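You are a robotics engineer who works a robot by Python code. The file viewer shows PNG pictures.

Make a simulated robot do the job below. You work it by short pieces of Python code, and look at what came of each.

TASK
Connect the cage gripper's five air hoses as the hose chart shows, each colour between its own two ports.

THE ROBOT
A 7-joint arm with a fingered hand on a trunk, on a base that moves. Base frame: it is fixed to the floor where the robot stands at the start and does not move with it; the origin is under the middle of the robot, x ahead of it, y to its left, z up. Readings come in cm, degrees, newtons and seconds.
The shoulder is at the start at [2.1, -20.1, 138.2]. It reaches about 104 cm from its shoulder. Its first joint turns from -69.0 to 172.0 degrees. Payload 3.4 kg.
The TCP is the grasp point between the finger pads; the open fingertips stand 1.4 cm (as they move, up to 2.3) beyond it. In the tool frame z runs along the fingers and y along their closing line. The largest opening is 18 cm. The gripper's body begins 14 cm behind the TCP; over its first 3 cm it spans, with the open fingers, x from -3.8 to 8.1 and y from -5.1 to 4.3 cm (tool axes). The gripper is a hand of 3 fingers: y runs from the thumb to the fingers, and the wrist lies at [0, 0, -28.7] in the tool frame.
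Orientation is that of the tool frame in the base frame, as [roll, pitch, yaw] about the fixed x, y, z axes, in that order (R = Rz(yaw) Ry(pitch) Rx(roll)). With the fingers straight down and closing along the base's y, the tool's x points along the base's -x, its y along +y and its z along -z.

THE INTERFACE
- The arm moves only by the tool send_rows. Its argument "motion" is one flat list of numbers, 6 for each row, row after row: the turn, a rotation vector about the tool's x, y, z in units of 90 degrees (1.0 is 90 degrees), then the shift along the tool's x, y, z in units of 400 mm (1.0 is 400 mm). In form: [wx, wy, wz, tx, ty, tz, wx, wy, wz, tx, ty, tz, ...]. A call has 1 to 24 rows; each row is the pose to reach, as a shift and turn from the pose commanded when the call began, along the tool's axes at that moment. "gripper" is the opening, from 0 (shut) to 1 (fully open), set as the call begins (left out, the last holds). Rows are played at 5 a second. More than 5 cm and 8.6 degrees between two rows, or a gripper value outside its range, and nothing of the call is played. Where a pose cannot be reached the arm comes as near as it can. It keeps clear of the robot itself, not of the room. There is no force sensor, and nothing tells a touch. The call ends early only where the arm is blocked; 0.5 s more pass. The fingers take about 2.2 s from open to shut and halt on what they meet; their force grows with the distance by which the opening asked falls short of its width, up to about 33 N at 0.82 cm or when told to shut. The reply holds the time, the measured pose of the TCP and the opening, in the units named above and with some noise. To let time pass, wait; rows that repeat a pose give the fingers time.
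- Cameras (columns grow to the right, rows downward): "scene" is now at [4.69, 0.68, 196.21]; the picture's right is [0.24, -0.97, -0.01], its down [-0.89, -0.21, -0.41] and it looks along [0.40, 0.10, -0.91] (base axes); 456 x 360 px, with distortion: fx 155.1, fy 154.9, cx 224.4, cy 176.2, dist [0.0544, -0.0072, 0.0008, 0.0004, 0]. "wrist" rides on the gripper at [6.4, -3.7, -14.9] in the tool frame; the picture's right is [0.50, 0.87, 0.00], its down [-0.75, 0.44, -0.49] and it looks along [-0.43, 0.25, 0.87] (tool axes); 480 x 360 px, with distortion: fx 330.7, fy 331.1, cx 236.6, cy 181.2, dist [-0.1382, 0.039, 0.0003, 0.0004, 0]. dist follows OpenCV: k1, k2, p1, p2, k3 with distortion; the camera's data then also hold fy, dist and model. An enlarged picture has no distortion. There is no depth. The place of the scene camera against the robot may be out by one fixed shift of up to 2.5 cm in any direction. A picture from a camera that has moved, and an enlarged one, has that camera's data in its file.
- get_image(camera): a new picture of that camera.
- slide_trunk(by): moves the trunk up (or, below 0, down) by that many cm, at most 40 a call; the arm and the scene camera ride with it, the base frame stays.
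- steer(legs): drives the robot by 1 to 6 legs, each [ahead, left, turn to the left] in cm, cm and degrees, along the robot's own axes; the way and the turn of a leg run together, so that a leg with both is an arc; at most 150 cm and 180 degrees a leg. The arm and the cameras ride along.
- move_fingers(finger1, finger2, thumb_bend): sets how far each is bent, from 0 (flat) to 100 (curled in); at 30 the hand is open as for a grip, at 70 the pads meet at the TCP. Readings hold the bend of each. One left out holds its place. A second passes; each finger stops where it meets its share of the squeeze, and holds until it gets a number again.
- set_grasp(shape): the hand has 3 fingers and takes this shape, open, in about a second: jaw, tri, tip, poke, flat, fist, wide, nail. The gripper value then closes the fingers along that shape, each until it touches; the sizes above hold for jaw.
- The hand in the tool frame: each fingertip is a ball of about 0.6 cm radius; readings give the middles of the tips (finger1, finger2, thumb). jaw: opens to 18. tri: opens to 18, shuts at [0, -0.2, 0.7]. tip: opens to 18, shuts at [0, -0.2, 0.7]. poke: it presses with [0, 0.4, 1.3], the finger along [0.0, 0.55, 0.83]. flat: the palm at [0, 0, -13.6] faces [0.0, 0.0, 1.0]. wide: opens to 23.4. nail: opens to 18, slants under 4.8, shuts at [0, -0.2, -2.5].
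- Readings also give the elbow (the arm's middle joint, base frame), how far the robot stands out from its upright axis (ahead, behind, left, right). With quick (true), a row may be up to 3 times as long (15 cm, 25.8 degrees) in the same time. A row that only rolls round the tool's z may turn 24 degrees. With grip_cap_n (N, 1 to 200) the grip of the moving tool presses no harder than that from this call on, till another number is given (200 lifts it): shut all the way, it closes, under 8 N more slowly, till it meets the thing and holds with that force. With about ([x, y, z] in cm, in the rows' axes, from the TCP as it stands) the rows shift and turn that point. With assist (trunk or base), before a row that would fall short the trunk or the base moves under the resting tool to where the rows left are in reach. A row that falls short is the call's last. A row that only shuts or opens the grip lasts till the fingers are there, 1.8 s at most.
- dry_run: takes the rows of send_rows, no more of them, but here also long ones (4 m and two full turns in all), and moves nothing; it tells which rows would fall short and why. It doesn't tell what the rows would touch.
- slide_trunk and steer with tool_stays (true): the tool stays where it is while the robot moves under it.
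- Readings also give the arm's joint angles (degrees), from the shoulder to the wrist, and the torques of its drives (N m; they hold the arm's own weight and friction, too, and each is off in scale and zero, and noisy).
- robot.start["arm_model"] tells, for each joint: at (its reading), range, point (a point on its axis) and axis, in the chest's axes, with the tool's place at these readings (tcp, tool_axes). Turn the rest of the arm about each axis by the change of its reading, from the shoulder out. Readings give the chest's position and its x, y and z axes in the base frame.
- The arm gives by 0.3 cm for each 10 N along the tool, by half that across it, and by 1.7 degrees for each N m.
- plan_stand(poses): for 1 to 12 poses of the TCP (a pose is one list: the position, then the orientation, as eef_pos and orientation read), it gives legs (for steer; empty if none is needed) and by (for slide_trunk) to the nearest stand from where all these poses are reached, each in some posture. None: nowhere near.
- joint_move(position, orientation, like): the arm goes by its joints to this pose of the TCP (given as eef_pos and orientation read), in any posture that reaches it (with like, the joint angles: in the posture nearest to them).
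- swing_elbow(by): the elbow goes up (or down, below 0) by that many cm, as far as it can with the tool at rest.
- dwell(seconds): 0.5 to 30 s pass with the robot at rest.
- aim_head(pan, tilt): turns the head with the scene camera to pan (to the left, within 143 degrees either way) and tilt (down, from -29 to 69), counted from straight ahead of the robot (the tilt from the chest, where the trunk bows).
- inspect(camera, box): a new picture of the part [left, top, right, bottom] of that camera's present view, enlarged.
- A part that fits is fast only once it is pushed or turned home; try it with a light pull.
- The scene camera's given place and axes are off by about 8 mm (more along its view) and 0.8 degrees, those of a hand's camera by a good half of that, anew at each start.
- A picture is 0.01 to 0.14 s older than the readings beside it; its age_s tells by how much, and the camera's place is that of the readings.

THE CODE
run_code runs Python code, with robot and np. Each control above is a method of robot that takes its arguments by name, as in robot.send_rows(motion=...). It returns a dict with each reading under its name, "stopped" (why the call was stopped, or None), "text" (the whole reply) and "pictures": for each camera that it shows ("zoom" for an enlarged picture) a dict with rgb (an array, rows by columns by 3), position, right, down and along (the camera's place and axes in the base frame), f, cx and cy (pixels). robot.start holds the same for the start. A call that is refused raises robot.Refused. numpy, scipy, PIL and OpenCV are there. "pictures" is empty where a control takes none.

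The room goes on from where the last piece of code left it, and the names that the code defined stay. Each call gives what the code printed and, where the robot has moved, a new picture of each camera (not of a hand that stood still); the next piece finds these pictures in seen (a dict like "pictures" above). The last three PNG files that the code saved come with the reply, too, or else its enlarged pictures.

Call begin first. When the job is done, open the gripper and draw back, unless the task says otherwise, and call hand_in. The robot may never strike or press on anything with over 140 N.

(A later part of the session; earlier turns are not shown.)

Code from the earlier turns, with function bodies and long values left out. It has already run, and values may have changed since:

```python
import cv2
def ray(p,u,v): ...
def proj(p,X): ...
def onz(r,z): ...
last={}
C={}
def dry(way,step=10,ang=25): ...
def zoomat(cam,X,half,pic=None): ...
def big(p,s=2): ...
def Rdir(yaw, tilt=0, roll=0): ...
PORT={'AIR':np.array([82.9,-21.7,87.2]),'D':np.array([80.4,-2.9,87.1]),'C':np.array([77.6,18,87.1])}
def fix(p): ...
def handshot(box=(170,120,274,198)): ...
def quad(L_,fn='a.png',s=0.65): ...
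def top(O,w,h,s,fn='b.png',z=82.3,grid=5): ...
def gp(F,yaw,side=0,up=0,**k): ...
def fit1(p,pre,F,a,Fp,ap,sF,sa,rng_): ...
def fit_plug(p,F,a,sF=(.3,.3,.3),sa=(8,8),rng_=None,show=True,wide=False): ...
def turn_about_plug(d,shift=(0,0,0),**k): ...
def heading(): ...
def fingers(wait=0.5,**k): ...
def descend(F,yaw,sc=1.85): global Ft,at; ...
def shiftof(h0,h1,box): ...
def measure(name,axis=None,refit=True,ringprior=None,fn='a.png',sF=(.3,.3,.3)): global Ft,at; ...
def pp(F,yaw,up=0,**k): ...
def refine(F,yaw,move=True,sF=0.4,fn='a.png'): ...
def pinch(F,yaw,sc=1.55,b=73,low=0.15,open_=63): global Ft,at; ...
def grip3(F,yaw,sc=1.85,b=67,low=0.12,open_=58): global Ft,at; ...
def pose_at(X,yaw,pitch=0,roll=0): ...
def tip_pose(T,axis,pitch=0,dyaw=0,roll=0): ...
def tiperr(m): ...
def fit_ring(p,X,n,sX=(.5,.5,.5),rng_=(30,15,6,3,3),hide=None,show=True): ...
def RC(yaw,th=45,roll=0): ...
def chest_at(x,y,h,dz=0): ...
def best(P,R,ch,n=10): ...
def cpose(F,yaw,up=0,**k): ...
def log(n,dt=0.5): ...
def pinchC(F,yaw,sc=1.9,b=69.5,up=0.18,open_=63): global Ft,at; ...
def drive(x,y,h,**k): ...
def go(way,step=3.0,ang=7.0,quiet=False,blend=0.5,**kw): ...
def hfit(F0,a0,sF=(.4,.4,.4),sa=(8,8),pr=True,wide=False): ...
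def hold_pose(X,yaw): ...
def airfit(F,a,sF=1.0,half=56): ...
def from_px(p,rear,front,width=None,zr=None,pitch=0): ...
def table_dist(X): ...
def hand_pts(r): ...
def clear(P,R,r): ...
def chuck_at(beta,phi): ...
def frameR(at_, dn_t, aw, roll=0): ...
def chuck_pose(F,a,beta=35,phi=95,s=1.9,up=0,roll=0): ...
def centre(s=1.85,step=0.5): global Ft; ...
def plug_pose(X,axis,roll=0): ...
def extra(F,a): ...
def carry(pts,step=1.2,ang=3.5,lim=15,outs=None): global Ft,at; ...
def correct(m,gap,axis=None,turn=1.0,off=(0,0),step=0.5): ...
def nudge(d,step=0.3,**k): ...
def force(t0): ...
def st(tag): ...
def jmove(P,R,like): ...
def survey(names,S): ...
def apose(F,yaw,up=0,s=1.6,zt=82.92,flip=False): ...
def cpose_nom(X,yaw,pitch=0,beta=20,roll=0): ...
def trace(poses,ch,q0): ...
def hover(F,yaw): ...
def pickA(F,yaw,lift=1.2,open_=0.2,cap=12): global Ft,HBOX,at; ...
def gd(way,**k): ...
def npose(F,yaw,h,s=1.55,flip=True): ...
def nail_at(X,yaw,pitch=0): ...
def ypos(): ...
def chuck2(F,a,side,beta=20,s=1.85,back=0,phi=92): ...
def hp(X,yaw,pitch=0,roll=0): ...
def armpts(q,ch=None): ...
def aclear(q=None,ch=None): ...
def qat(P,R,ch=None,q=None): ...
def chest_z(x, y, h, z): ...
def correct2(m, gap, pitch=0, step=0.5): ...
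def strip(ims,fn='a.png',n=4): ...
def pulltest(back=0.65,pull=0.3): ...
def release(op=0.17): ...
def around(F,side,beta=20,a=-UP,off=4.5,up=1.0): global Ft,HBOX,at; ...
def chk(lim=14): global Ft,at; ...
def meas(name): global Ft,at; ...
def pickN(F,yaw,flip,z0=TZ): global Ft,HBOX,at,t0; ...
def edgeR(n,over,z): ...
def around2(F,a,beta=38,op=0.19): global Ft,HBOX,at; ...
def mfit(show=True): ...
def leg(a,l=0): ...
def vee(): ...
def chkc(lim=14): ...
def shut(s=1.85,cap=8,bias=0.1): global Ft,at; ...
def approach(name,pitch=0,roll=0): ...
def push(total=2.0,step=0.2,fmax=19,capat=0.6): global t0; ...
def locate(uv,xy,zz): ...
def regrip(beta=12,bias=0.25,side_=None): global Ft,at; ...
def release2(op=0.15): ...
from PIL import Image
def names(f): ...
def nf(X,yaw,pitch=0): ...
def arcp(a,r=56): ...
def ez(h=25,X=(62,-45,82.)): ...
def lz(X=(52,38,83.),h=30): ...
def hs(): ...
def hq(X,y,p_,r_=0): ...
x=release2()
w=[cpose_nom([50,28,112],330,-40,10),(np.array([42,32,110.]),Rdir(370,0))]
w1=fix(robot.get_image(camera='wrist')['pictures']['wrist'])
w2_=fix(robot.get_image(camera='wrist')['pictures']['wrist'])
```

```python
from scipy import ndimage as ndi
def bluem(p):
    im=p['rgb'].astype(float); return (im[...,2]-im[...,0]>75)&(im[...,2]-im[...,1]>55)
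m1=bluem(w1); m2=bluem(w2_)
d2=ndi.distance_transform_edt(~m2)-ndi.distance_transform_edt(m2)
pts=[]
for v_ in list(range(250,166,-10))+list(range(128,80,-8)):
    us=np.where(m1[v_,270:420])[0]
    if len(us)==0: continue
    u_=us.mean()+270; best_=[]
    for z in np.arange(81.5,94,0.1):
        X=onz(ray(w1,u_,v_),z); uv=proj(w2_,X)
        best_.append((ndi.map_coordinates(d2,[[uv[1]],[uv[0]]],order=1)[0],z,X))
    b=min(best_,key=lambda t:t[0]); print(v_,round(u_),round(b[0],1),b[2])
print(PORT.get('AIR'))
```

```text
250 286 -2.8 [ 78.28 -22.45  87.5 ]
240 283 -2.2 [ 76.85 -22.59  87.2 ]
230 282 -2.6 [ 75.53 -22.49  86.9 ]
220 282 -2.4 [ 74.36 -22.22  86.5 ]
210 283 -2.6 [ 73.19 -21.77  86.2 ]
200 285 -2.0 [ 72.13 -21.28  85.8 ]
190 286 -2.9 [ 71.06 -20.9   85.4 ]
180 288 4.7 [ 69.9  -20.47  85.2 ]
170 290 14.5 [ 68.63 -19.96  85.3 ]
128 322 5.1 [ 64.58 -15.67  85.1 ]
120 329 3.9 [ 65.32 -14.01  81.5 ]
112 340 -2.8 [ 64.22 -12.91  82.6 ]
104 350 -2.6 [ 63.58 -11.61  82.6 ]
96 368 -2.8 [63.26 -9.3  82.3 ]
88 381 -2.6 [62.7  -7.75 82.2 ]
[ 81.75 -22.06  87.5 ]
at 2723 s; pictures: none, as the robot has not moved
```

```python
gd([(np.array([56,-18,104.]),Rdir(-22,0))],step=2.5,ang=6)
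drive(3,-10,8)
r=robot.send_rows(motion=[0]*6,gripper=0.22); last.update(r)
Rh=Rdir(-22,0); H=np.array([70.6,-20.7,85.3]); Pg=H+Rh@np.array([0,0.35,0]); Pg[2]=83.9
print(dry([(Pg+[0,0,10],Rh),(Pg,Rh)]))
gd([(Pg+[0,0,12],Rh),(Pg+[0,0,5],Rh)],step=1.5)
robot.dwell(seconds=0.5)
w1=fix(robot.get_image(camera='wrist')['pictures']['wrist']); im=big(w1,2).copy()
for X in ([73.19,-21.77,86.2],[71.06,-20.9,85.4],[64.22,-12.91,82.6]):
    u=proj(w1,np.array(X)); cv2.circle(im,(int(u[0]*2),int(u[1]*2)),4,(255,0,0),-1)
Image.fromarray(im).save('a.png')
```

```text
at [56.04, -18.01, 104.0] err [ 0.04 -0.01  0.  ] [ 0.11 -0.26  0.2 ] w 2.75 q [92.2, 37.5, -86.9, 92.4, 90.9, -93.7, -5.4]
base [3.48, -10.31, 8.2] None tcp [69.03, -19.85, 104.06]
every row is in reach
fingertips at the last pose, as now bent (base frame): [[69.1, -18.5, 83.2], [73.2, -20.1, 83.2], [69.7, -22.9, 83.2]]
at [70.67, -20.57, 88.89] err [-0.06 -0.19 -0.01] [ 0.47  0.35 -0.3 ] w 3.97 q [80.3, 35.8, -91.3, 85.4, 82.2, -81.7, -9.6]
at 2734 s; pictures: scene, wrist, a.png
```

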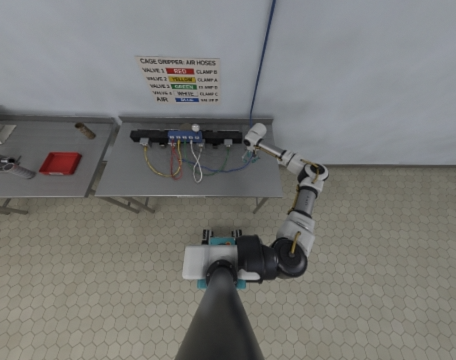

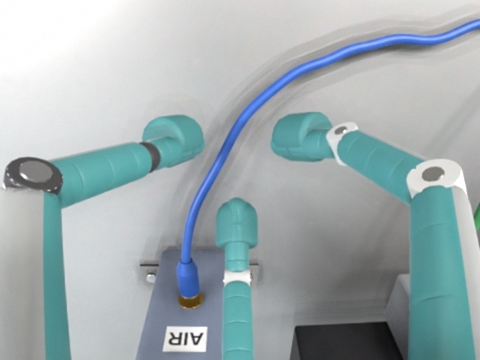

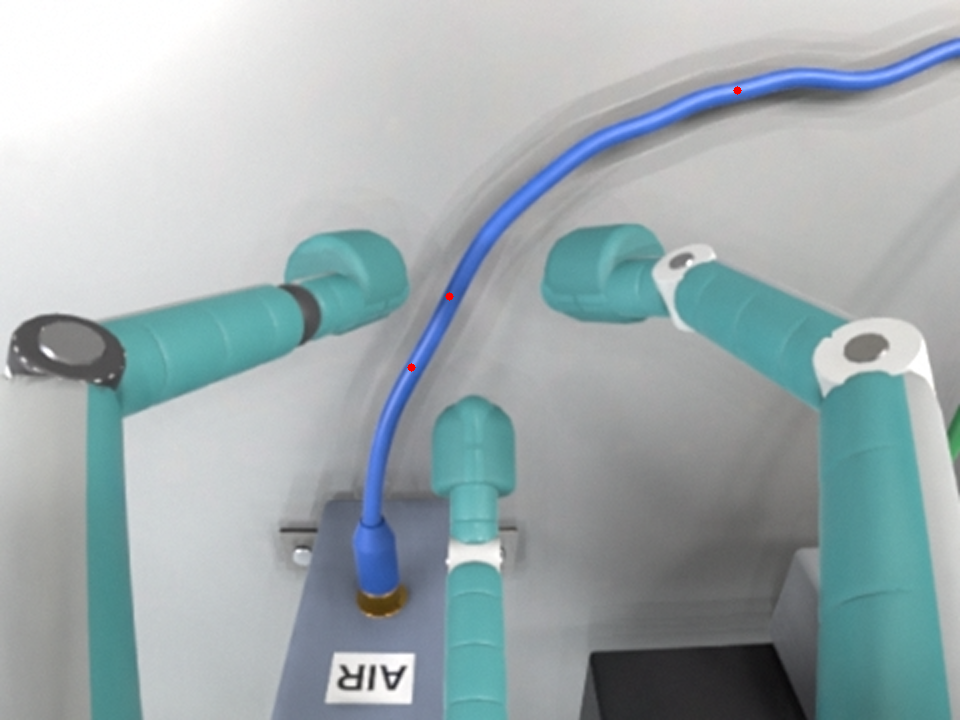

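```python
gd([(Pg,Rh)],step=0.7)
i0=robot.get_image(camera='wrist')['pictures']['wrist']['rgb']
r=robot.send_rows(motion=[0]*6*3,gripper=0.02,grip_cap_n=3); last.update(r)
last.update(robot.dwell(seconds=2.0)); print(last['grip_width'],last['fingertips'])
i1=robot.get_image(camera='wrist')['pictures']['wrist']['rgb']
quad([i0,i1],s=1.6)
```

```text
at [70.76, -20.34, 83.8] err [ 0.03  0.04 -0.1 ] [ 0.09 -0.04  0.2 ] w 3.97 q [76.5, 33.9, -93.2, 81.8, 79.4, -77.3, -10.8]
0.44 [[0.71, 0.38, 0.71], [-0.76, 0.39, 0.69], [-0.04, -0.77, 0.65]]
at 2740 s; pictures: scene, wrist, a.png
```

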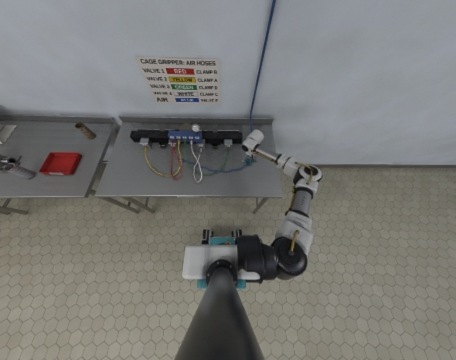

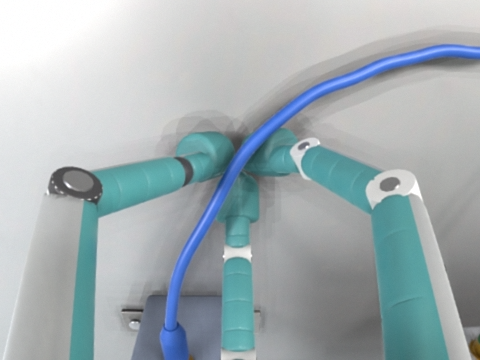

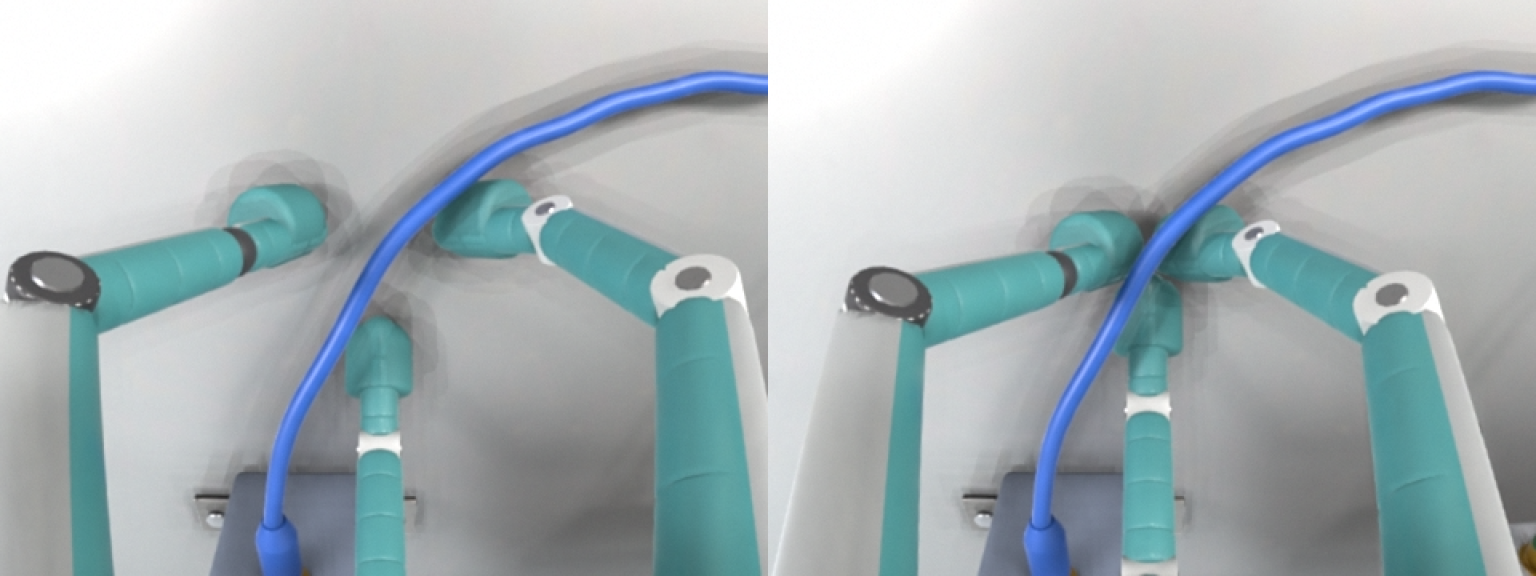

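```python
ims=[]
def bz(): ims.append(zoomat('scene',np.array([62,8,83.]),42)['rgb'])
t0=np.array(robot.dwell(seconds=0.5)['joint torques'])
for X in ([66,-24,85],[61,-28,85.5],[56,-32,86]):
    gd([(np.array(X,float),Rh)],step=0.7,quiet=True); bz()
ims.append(cv2.resize(robot.get_image(camera='wrist')['pictures']['wrist']['rgb'],(456,360)))
quad(ims,s=1.4)
```

```text
at 2749 s; pictures: scene, wrist, a.png
```

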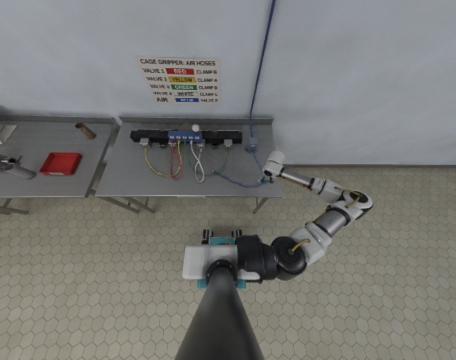

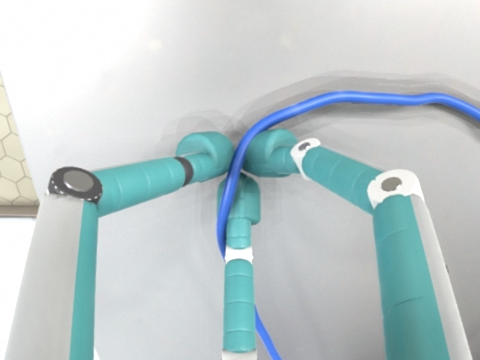

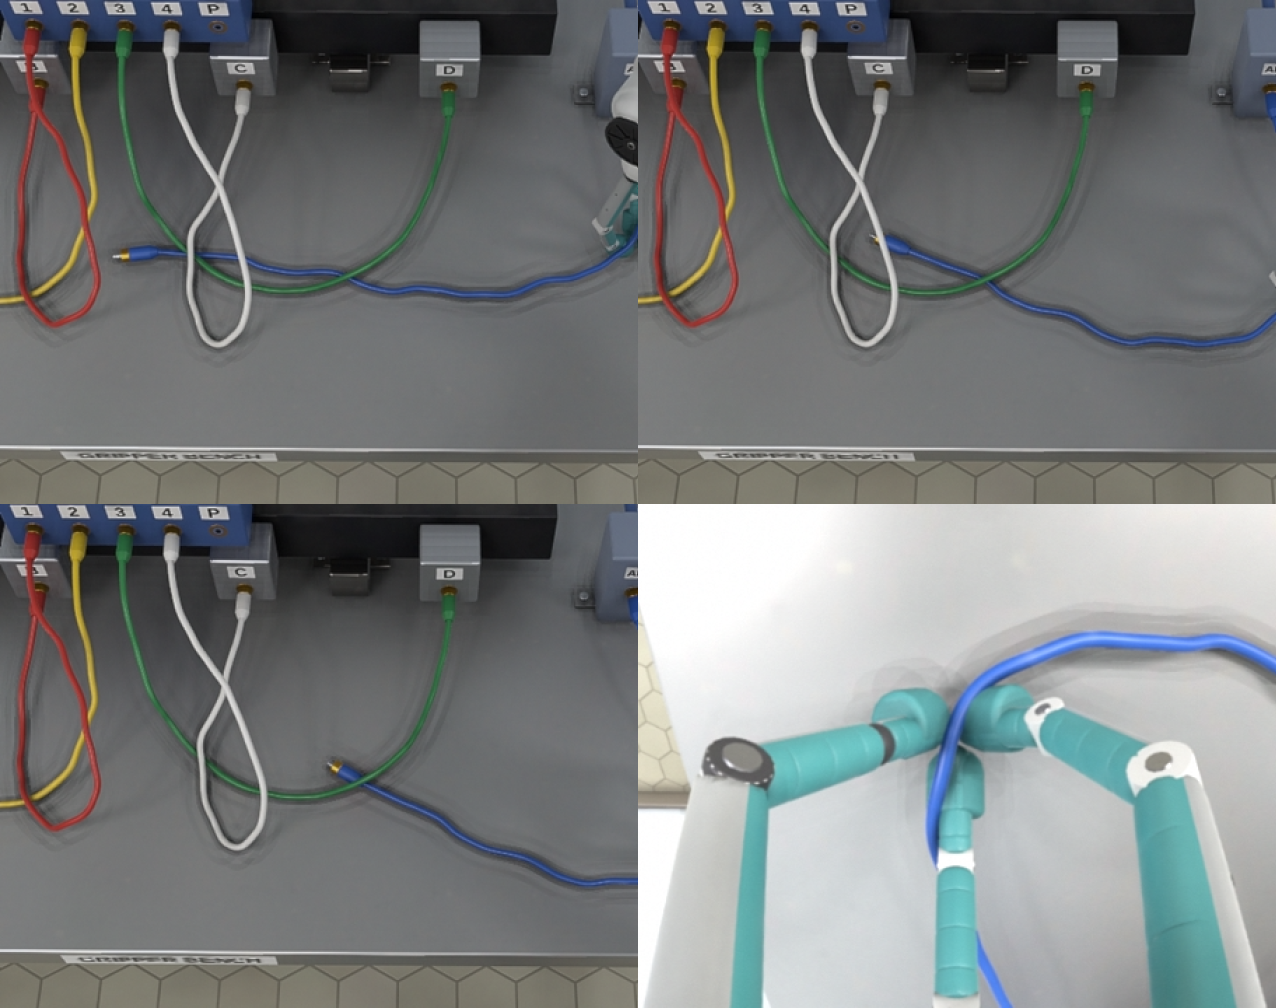

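```python
ims=[]
def bz(): ims.append(zoomat('scene',np.array([56,-10,83.]),42)['rgb'])
for X in ([53,-34,86],[49,-34,86.5],[44,-33,87]):
    gd([(np.array(X,float),Rh)],step=0.6,quiet=True); bz()
ims.append(cv2.resize(robot.get_image(camera='wrist')['pictures']['wrist']['rgb'],(456,360)))
quad(ims,s=1.4); print(last['joint angles'])
```

```text
[72.5, 74.3, -98.2, 140.1, 66.4, -78.1, 9.1]
at 2761 s; pictures: scene, wrist, a.png
```

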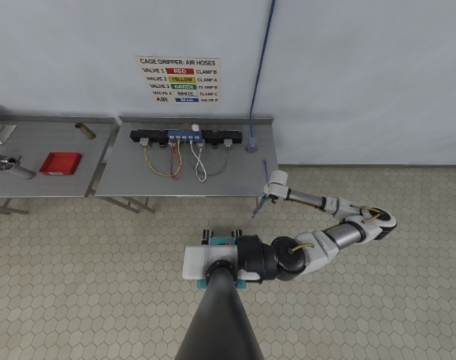

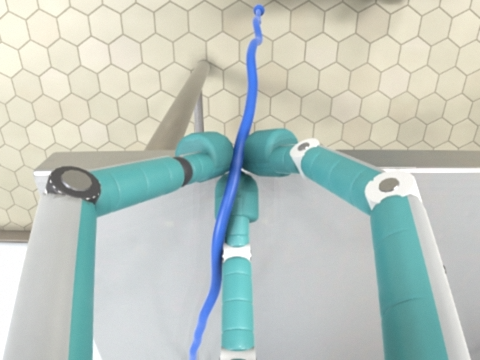

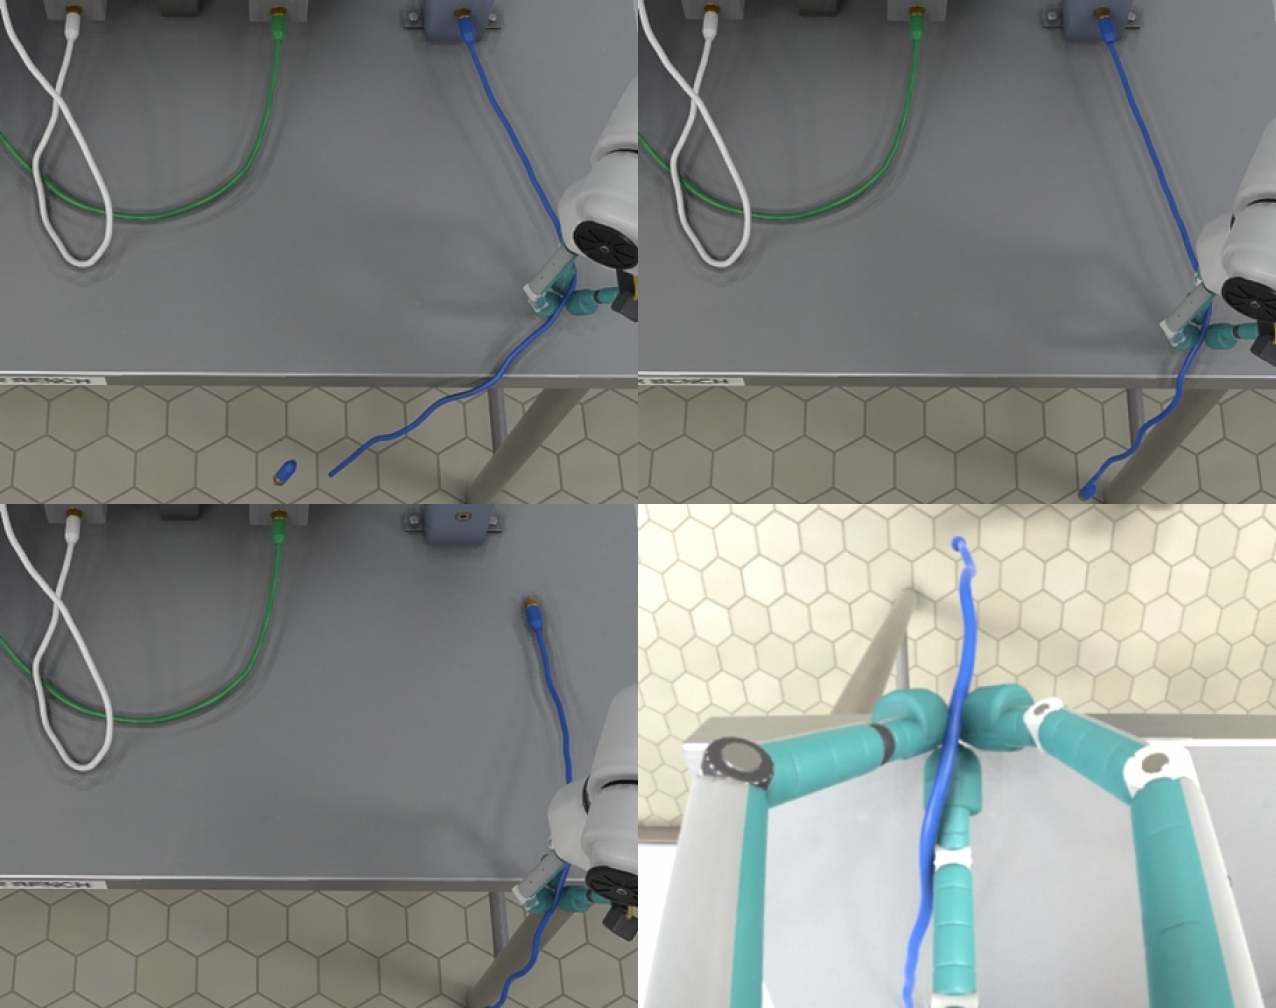

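```python
last.update(robot.dwell(seconds=1.0)); print(last['grip_width'],last['fingertips'])
ims=[zoomat('scene',np.array([77,-25,85.]),14)['rgb'],zoomat('scene',np.array([38,-32,70.]),28)['rgb'],cv2.resize(handshot((170,110,310,215))['rgb'],(456,360))]
quad(ims,s=1.4); top([62,-15],80,70,10)
```

```text
0.24 [[0.72, 0.41, 0.81], [-0.71, 0.4, 0.71], [-0.05, -0.85, 0.78]]
at 2770 s; pictures: scene, wrist, a.png, b.png
```

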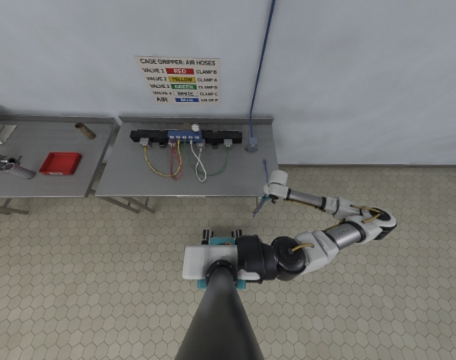

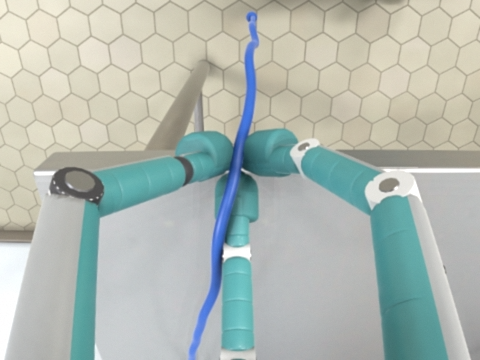

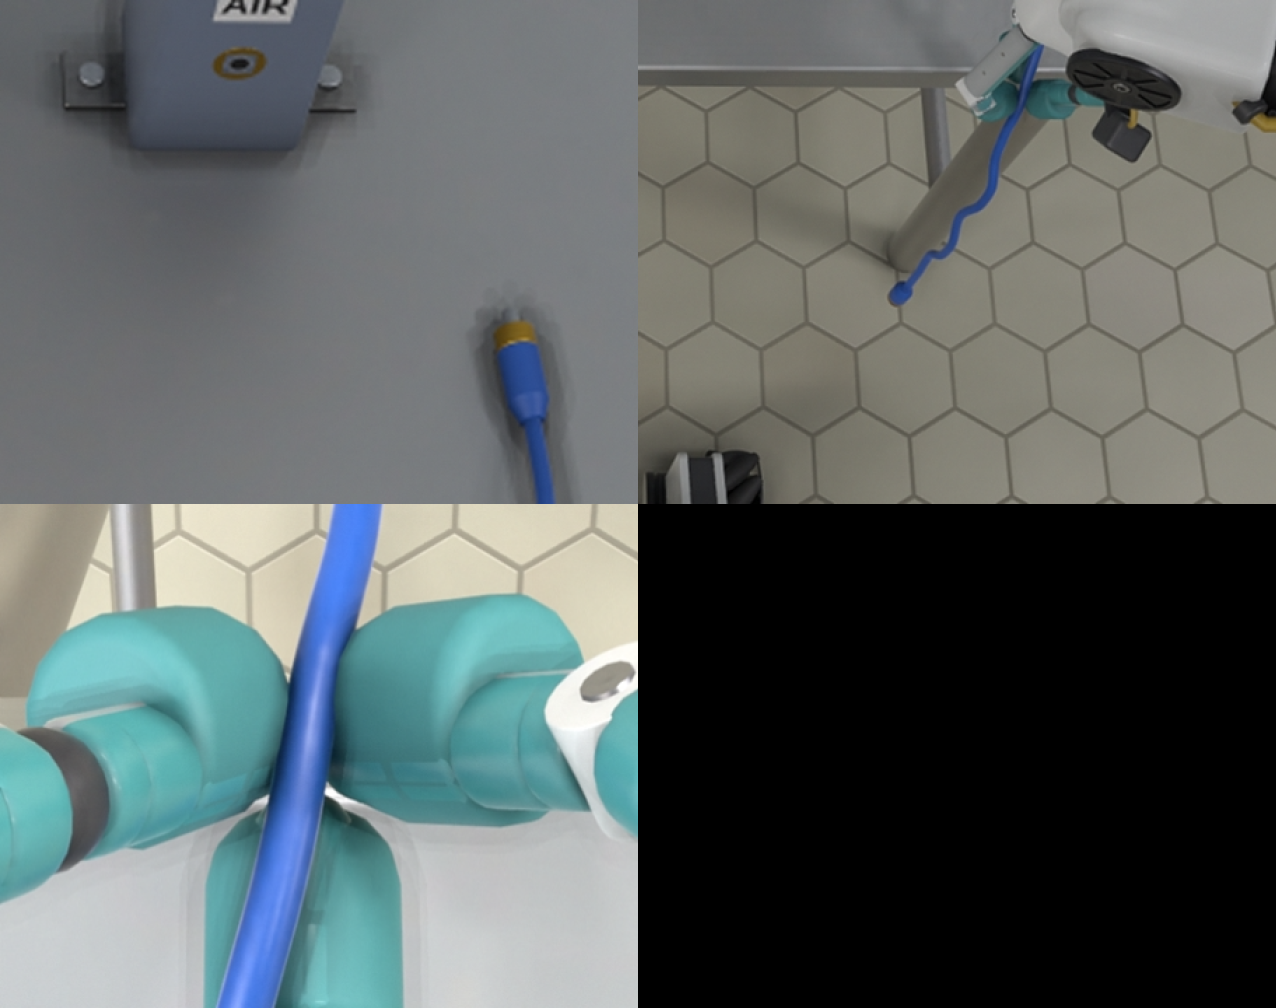

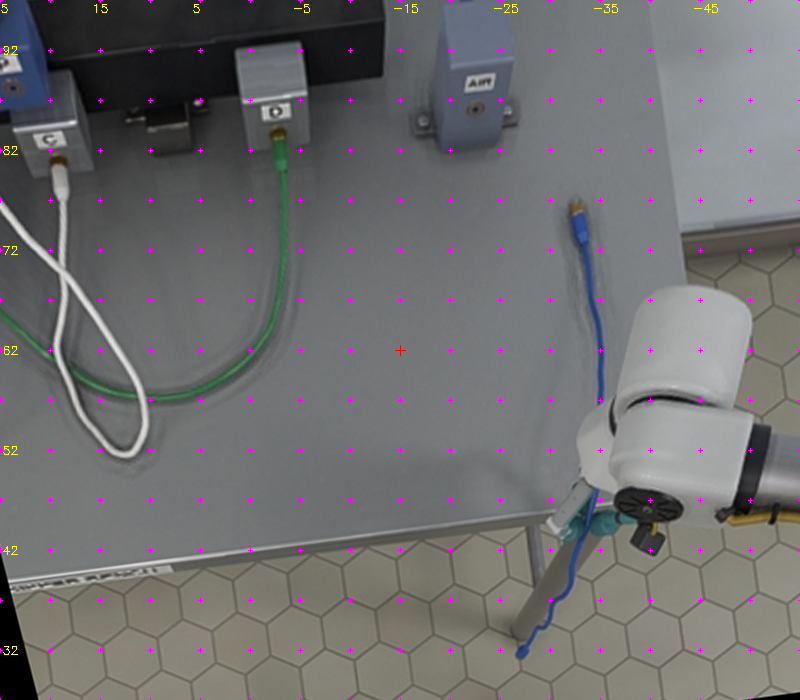

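```python
drive(-9,-16,8,tool_stays=True)
ims=[]
def bz(): ims.append(zoomat('scene',np.array([58,-32,83.]),42)['rgb'])
for X,y in (([44,-41,87],-5),([47,-48,87],20),([52,-50,87],50)):
    gd([(np.array(X,float),Rdir(y,0))],step=0.7,ang=2.5,quiet=True); bz()
ims.append(cv2.resize(robot.get_image(camera='wrist')['pictures']['wrist']['rgb'],(456,360)))
quad(ims,s=1.4); print(last['joint angles'])
```

```text
base [-8.96, -15.91, 8.1] None tcp [43.87, -33.0, 86.89]
[76.9, 64.5, -92.7, 98.4, 81.5, -75.7, -96.9]
at 2797 s; pictures: scene, wrist, a.png
```

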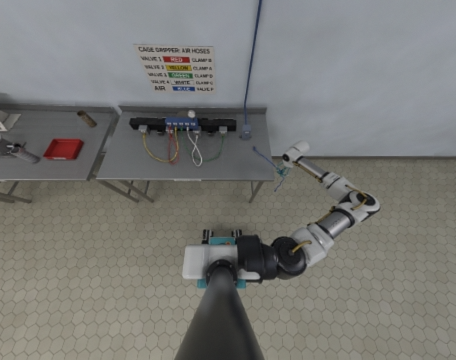

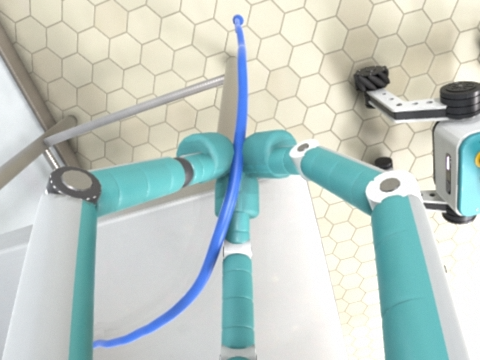

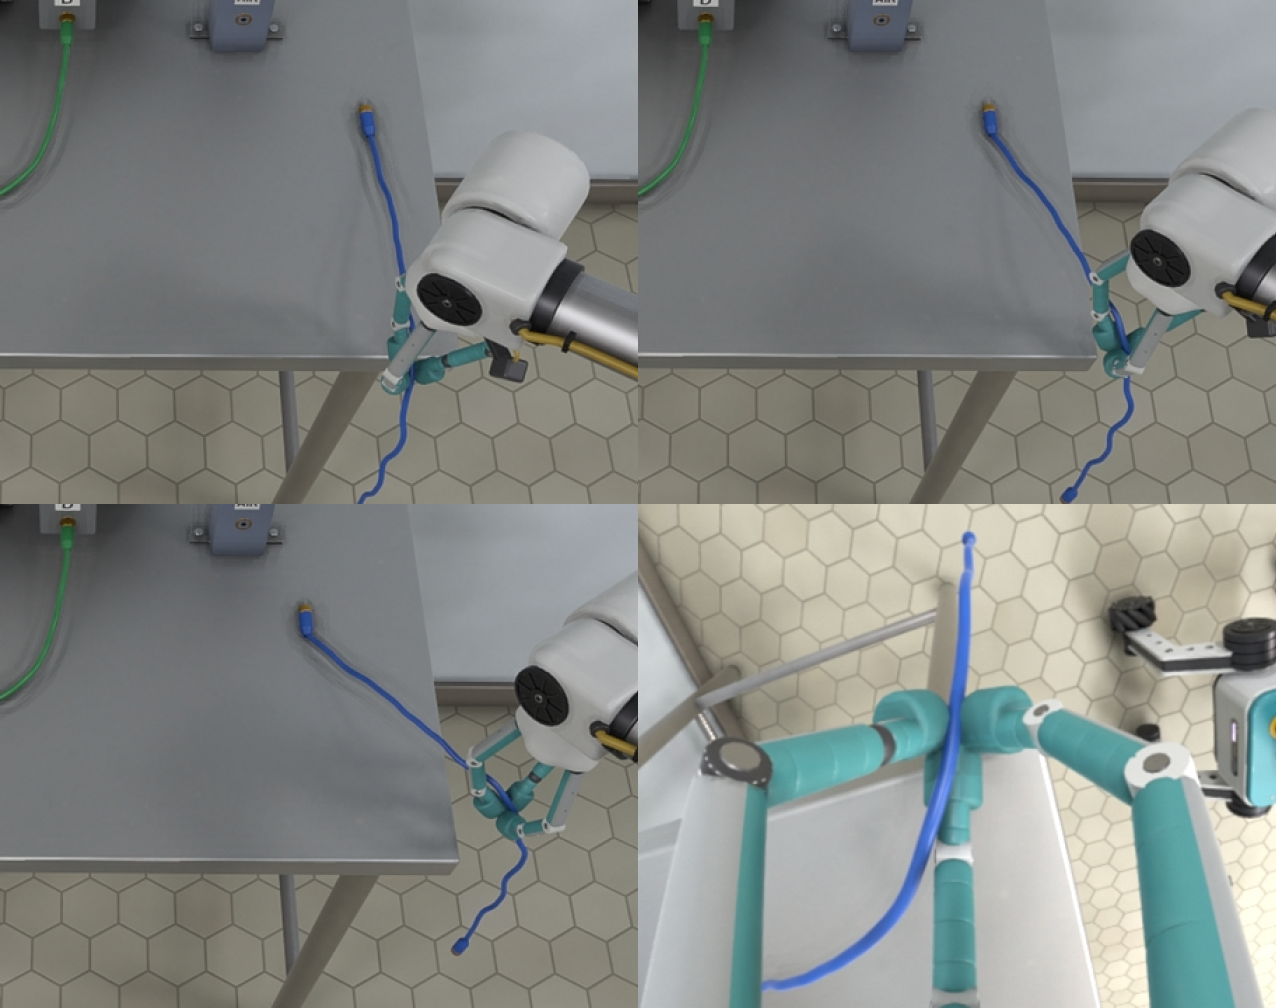

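```python
ims=[]
def bz(): ims.append(zoomat('scene',np.array([58,-18,83.]),48)['rgb'])
for X,y in (([58,-50,87],80),([59,-44,86.5],90),([57.5,-35,86],88)):
    gd([(np.array(X,float),Rdir(y,0))],step=0.7,ang=2.5,quiet=True); bz()
ims.append(cv2.resize(robot.get_image(camera='wrist')['pictures']['wrist']['rgb'],(456,360)))
quad(ims,s=1.4); print(last['joint angles'])
```

```text
[80.1, 45.3, -95.8, 89.3, 82.0, -76.8, -125.0]
at 2809 s; pictures: scene, wrist, a.png
```

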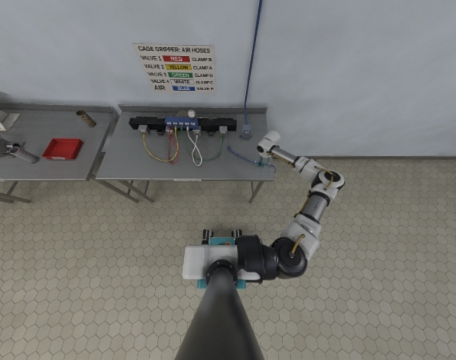

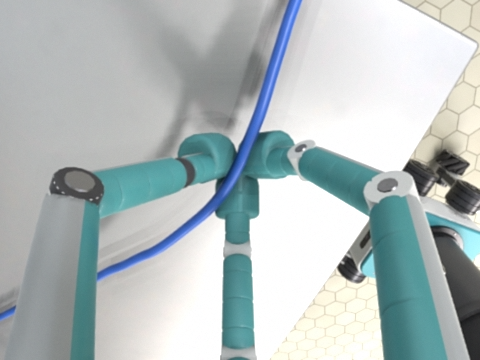

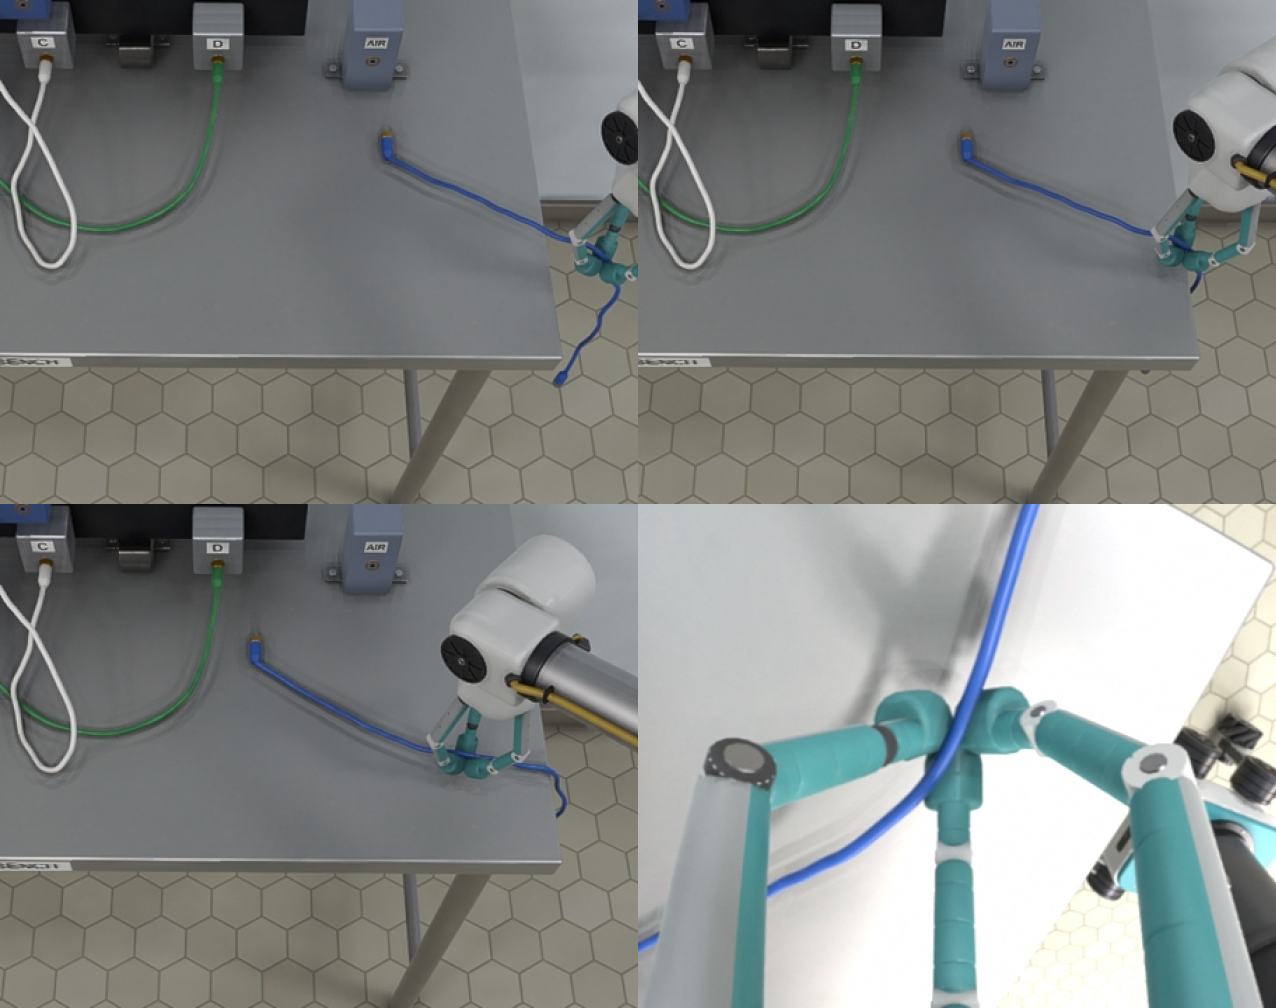

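```python
ims=[]
def bz(): ims.append(zoomat('scene',np.array([57,-36,95.]),48)['rgb'])
gd([(np.array([57.5,-39,96.]),Rdir(80,0)),(np.array([57.5,-40,108.]),Rdir(70,0))],step=1.0,ang=3); bz()
gd([(np.array([57,-40,121.]),Rdir(50,0))],step=1.0,ang=3); robot.dwell(seconds=1); bz()
ims.append(cv2.resize(robot.get_image(camera='wrist')['pictures']['wrist']['rgb'],(456,360)))
quad(ims,s=1.4)
```

```text
at [57.46, -39.75, 108.2] err [-0.04  0.25  0.2 ] [ 0.09 -0.03  0.1 ] w 0.15 q [99.8, 51.2, -90.2, 92.1, 95.5, -96.5, -111.0]
at [56.79, -39.99, 120.83] err [-0.21  0.01 -0.17] [ 0.08 -0.06  0.  ] w 0.15 q [112.0, 47.3, -88.9, 84.8, 102.8, -107.6, -92.4]
at 2823 s; pictures: scene, wrist, a.png
```

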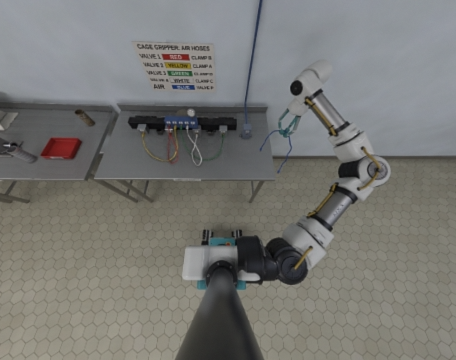

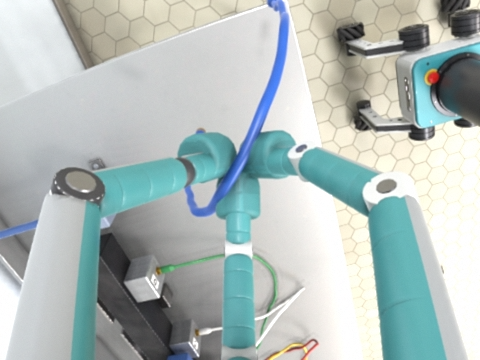

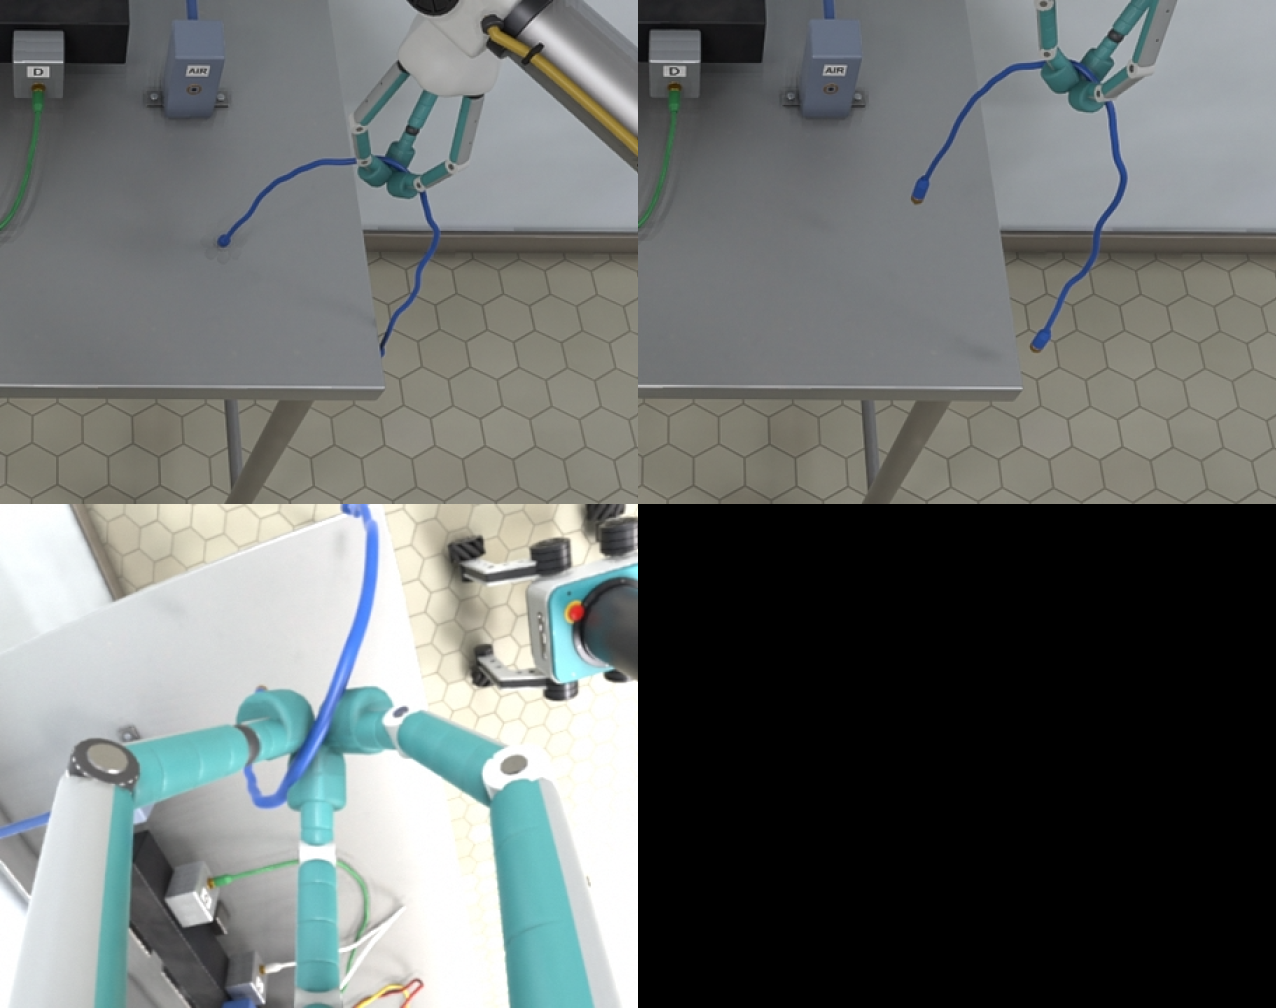

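```python
ims=[]
def bz(): ims.append(zoomat('scene',np.array([55,-28,95.]),48)['rgb'])
gd([(np.array([56,-34,123.]),Rdir(-10,0)),(np.array([54.5,-27,123.]),Rdir(-77,0))],step=0.8,ang=2.5); robot.dwell(seconds=2); bz()
wv=fix(robot.get_image(camera='wrist')['pictures']['wrist'])
ims.append(cv2.resize(wv['rgb'],(456,360)))
quad(ims,s=1.8)
```

```text
at [54.4, -27.01, 122.95] err [-0.1  -0.01 -0.05] [0.03 0.31 0.  ] w 0.15 q [119.7, 36.3, -97.5, 87.0, 112.6, -101.0, 46.3]
at 2845 s; pictures: scene, wrist, a.png
```

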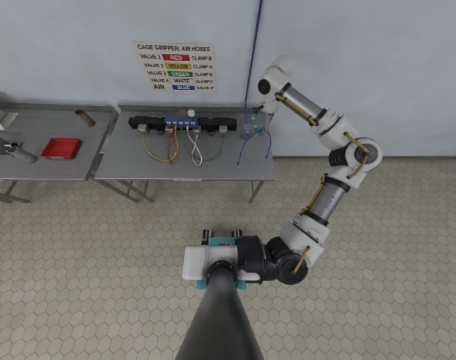

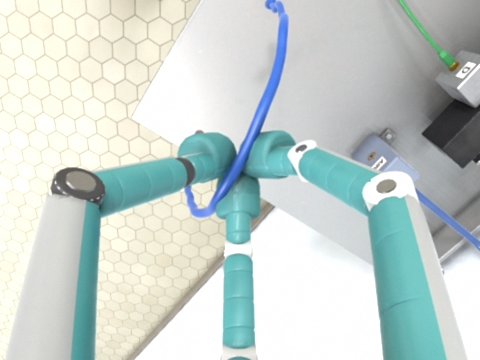

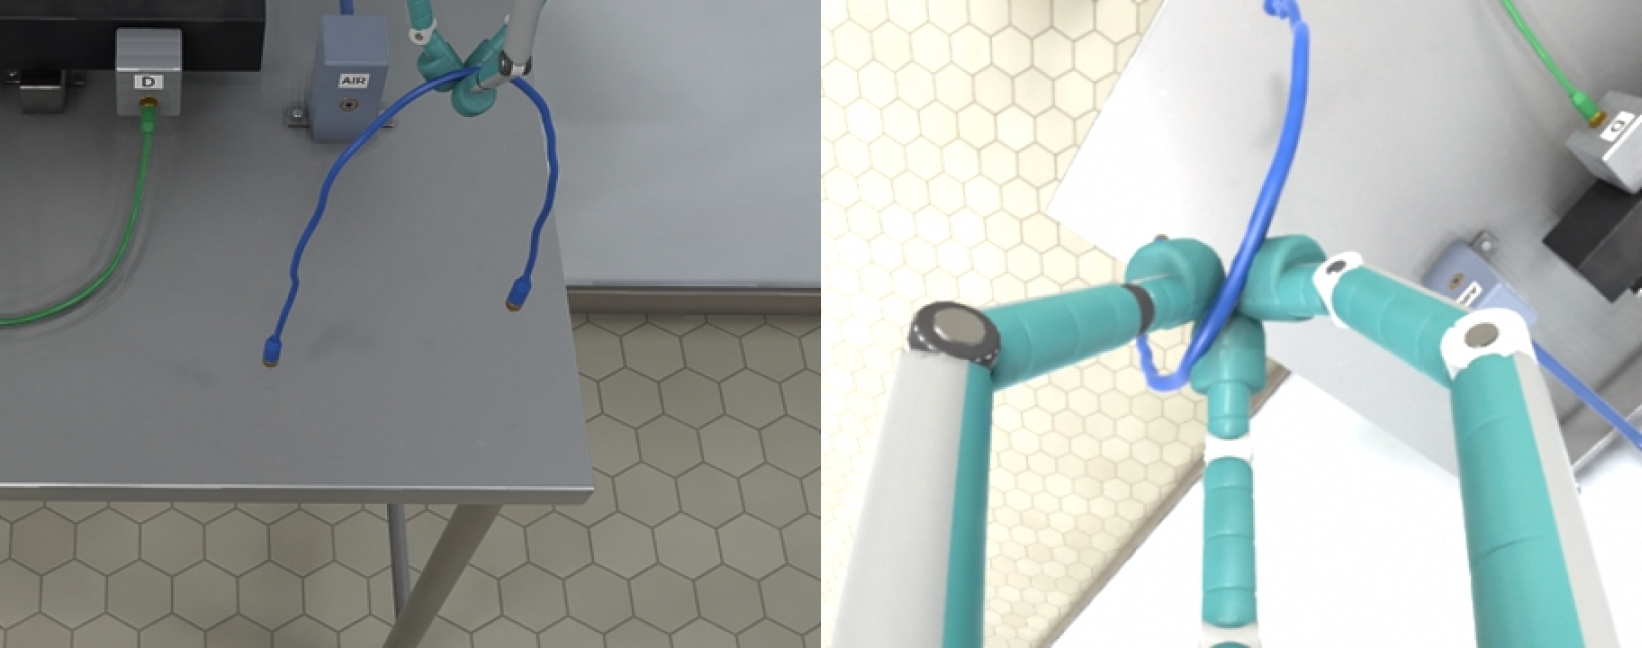

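```python
ims=[]
def bz(): ims.append(zoomat('scene',np.array([55,-32,88.]),44)['rgb'])
Rh=Rdir(-77,0)
for X in ([54.5,-29,116],[55.5,-37,113],[56.5,-44,106],[57,-49,96]):
    gd([(np.array(X,float),Rh)],step=0.7,quiet=True); bz()
quad(ims,s=1.4)
```

```text
at 2868 s; pictures: scene, wrist, a.png
```

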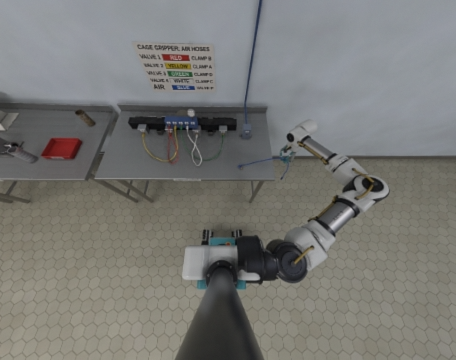

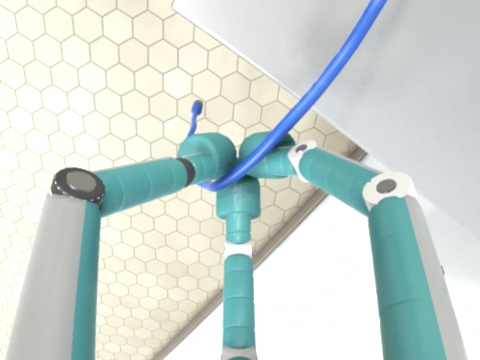

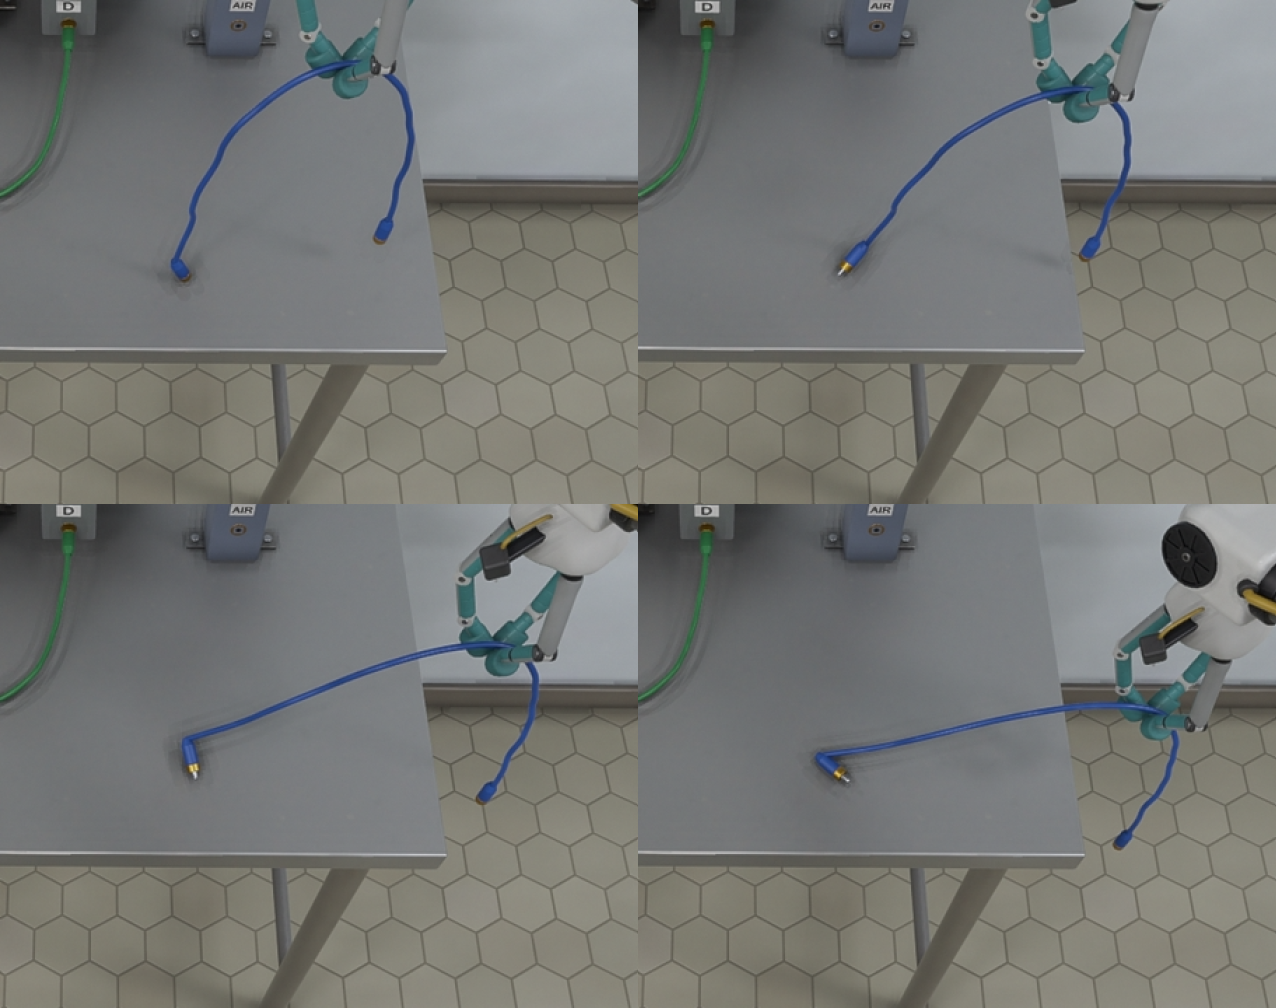

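```python
ims=[]
def bz(): ims.append(zoomat('scene',np.array([55,-22,83.]),48)['rgb'])
for X in ([56.5,-49,87],[55.5,-41,85.5],[54.5,-33,85],[54,-27,84.5]):
    gd([(np.array(X,float),Rdir(-72,0))],step=0.7,quiet=True); bz()
quad(ims,s=1.4); top([58,-18],80,50,11)
```

```text
at 2889 s; pictures: scene, wrist, a.png, b.png
```

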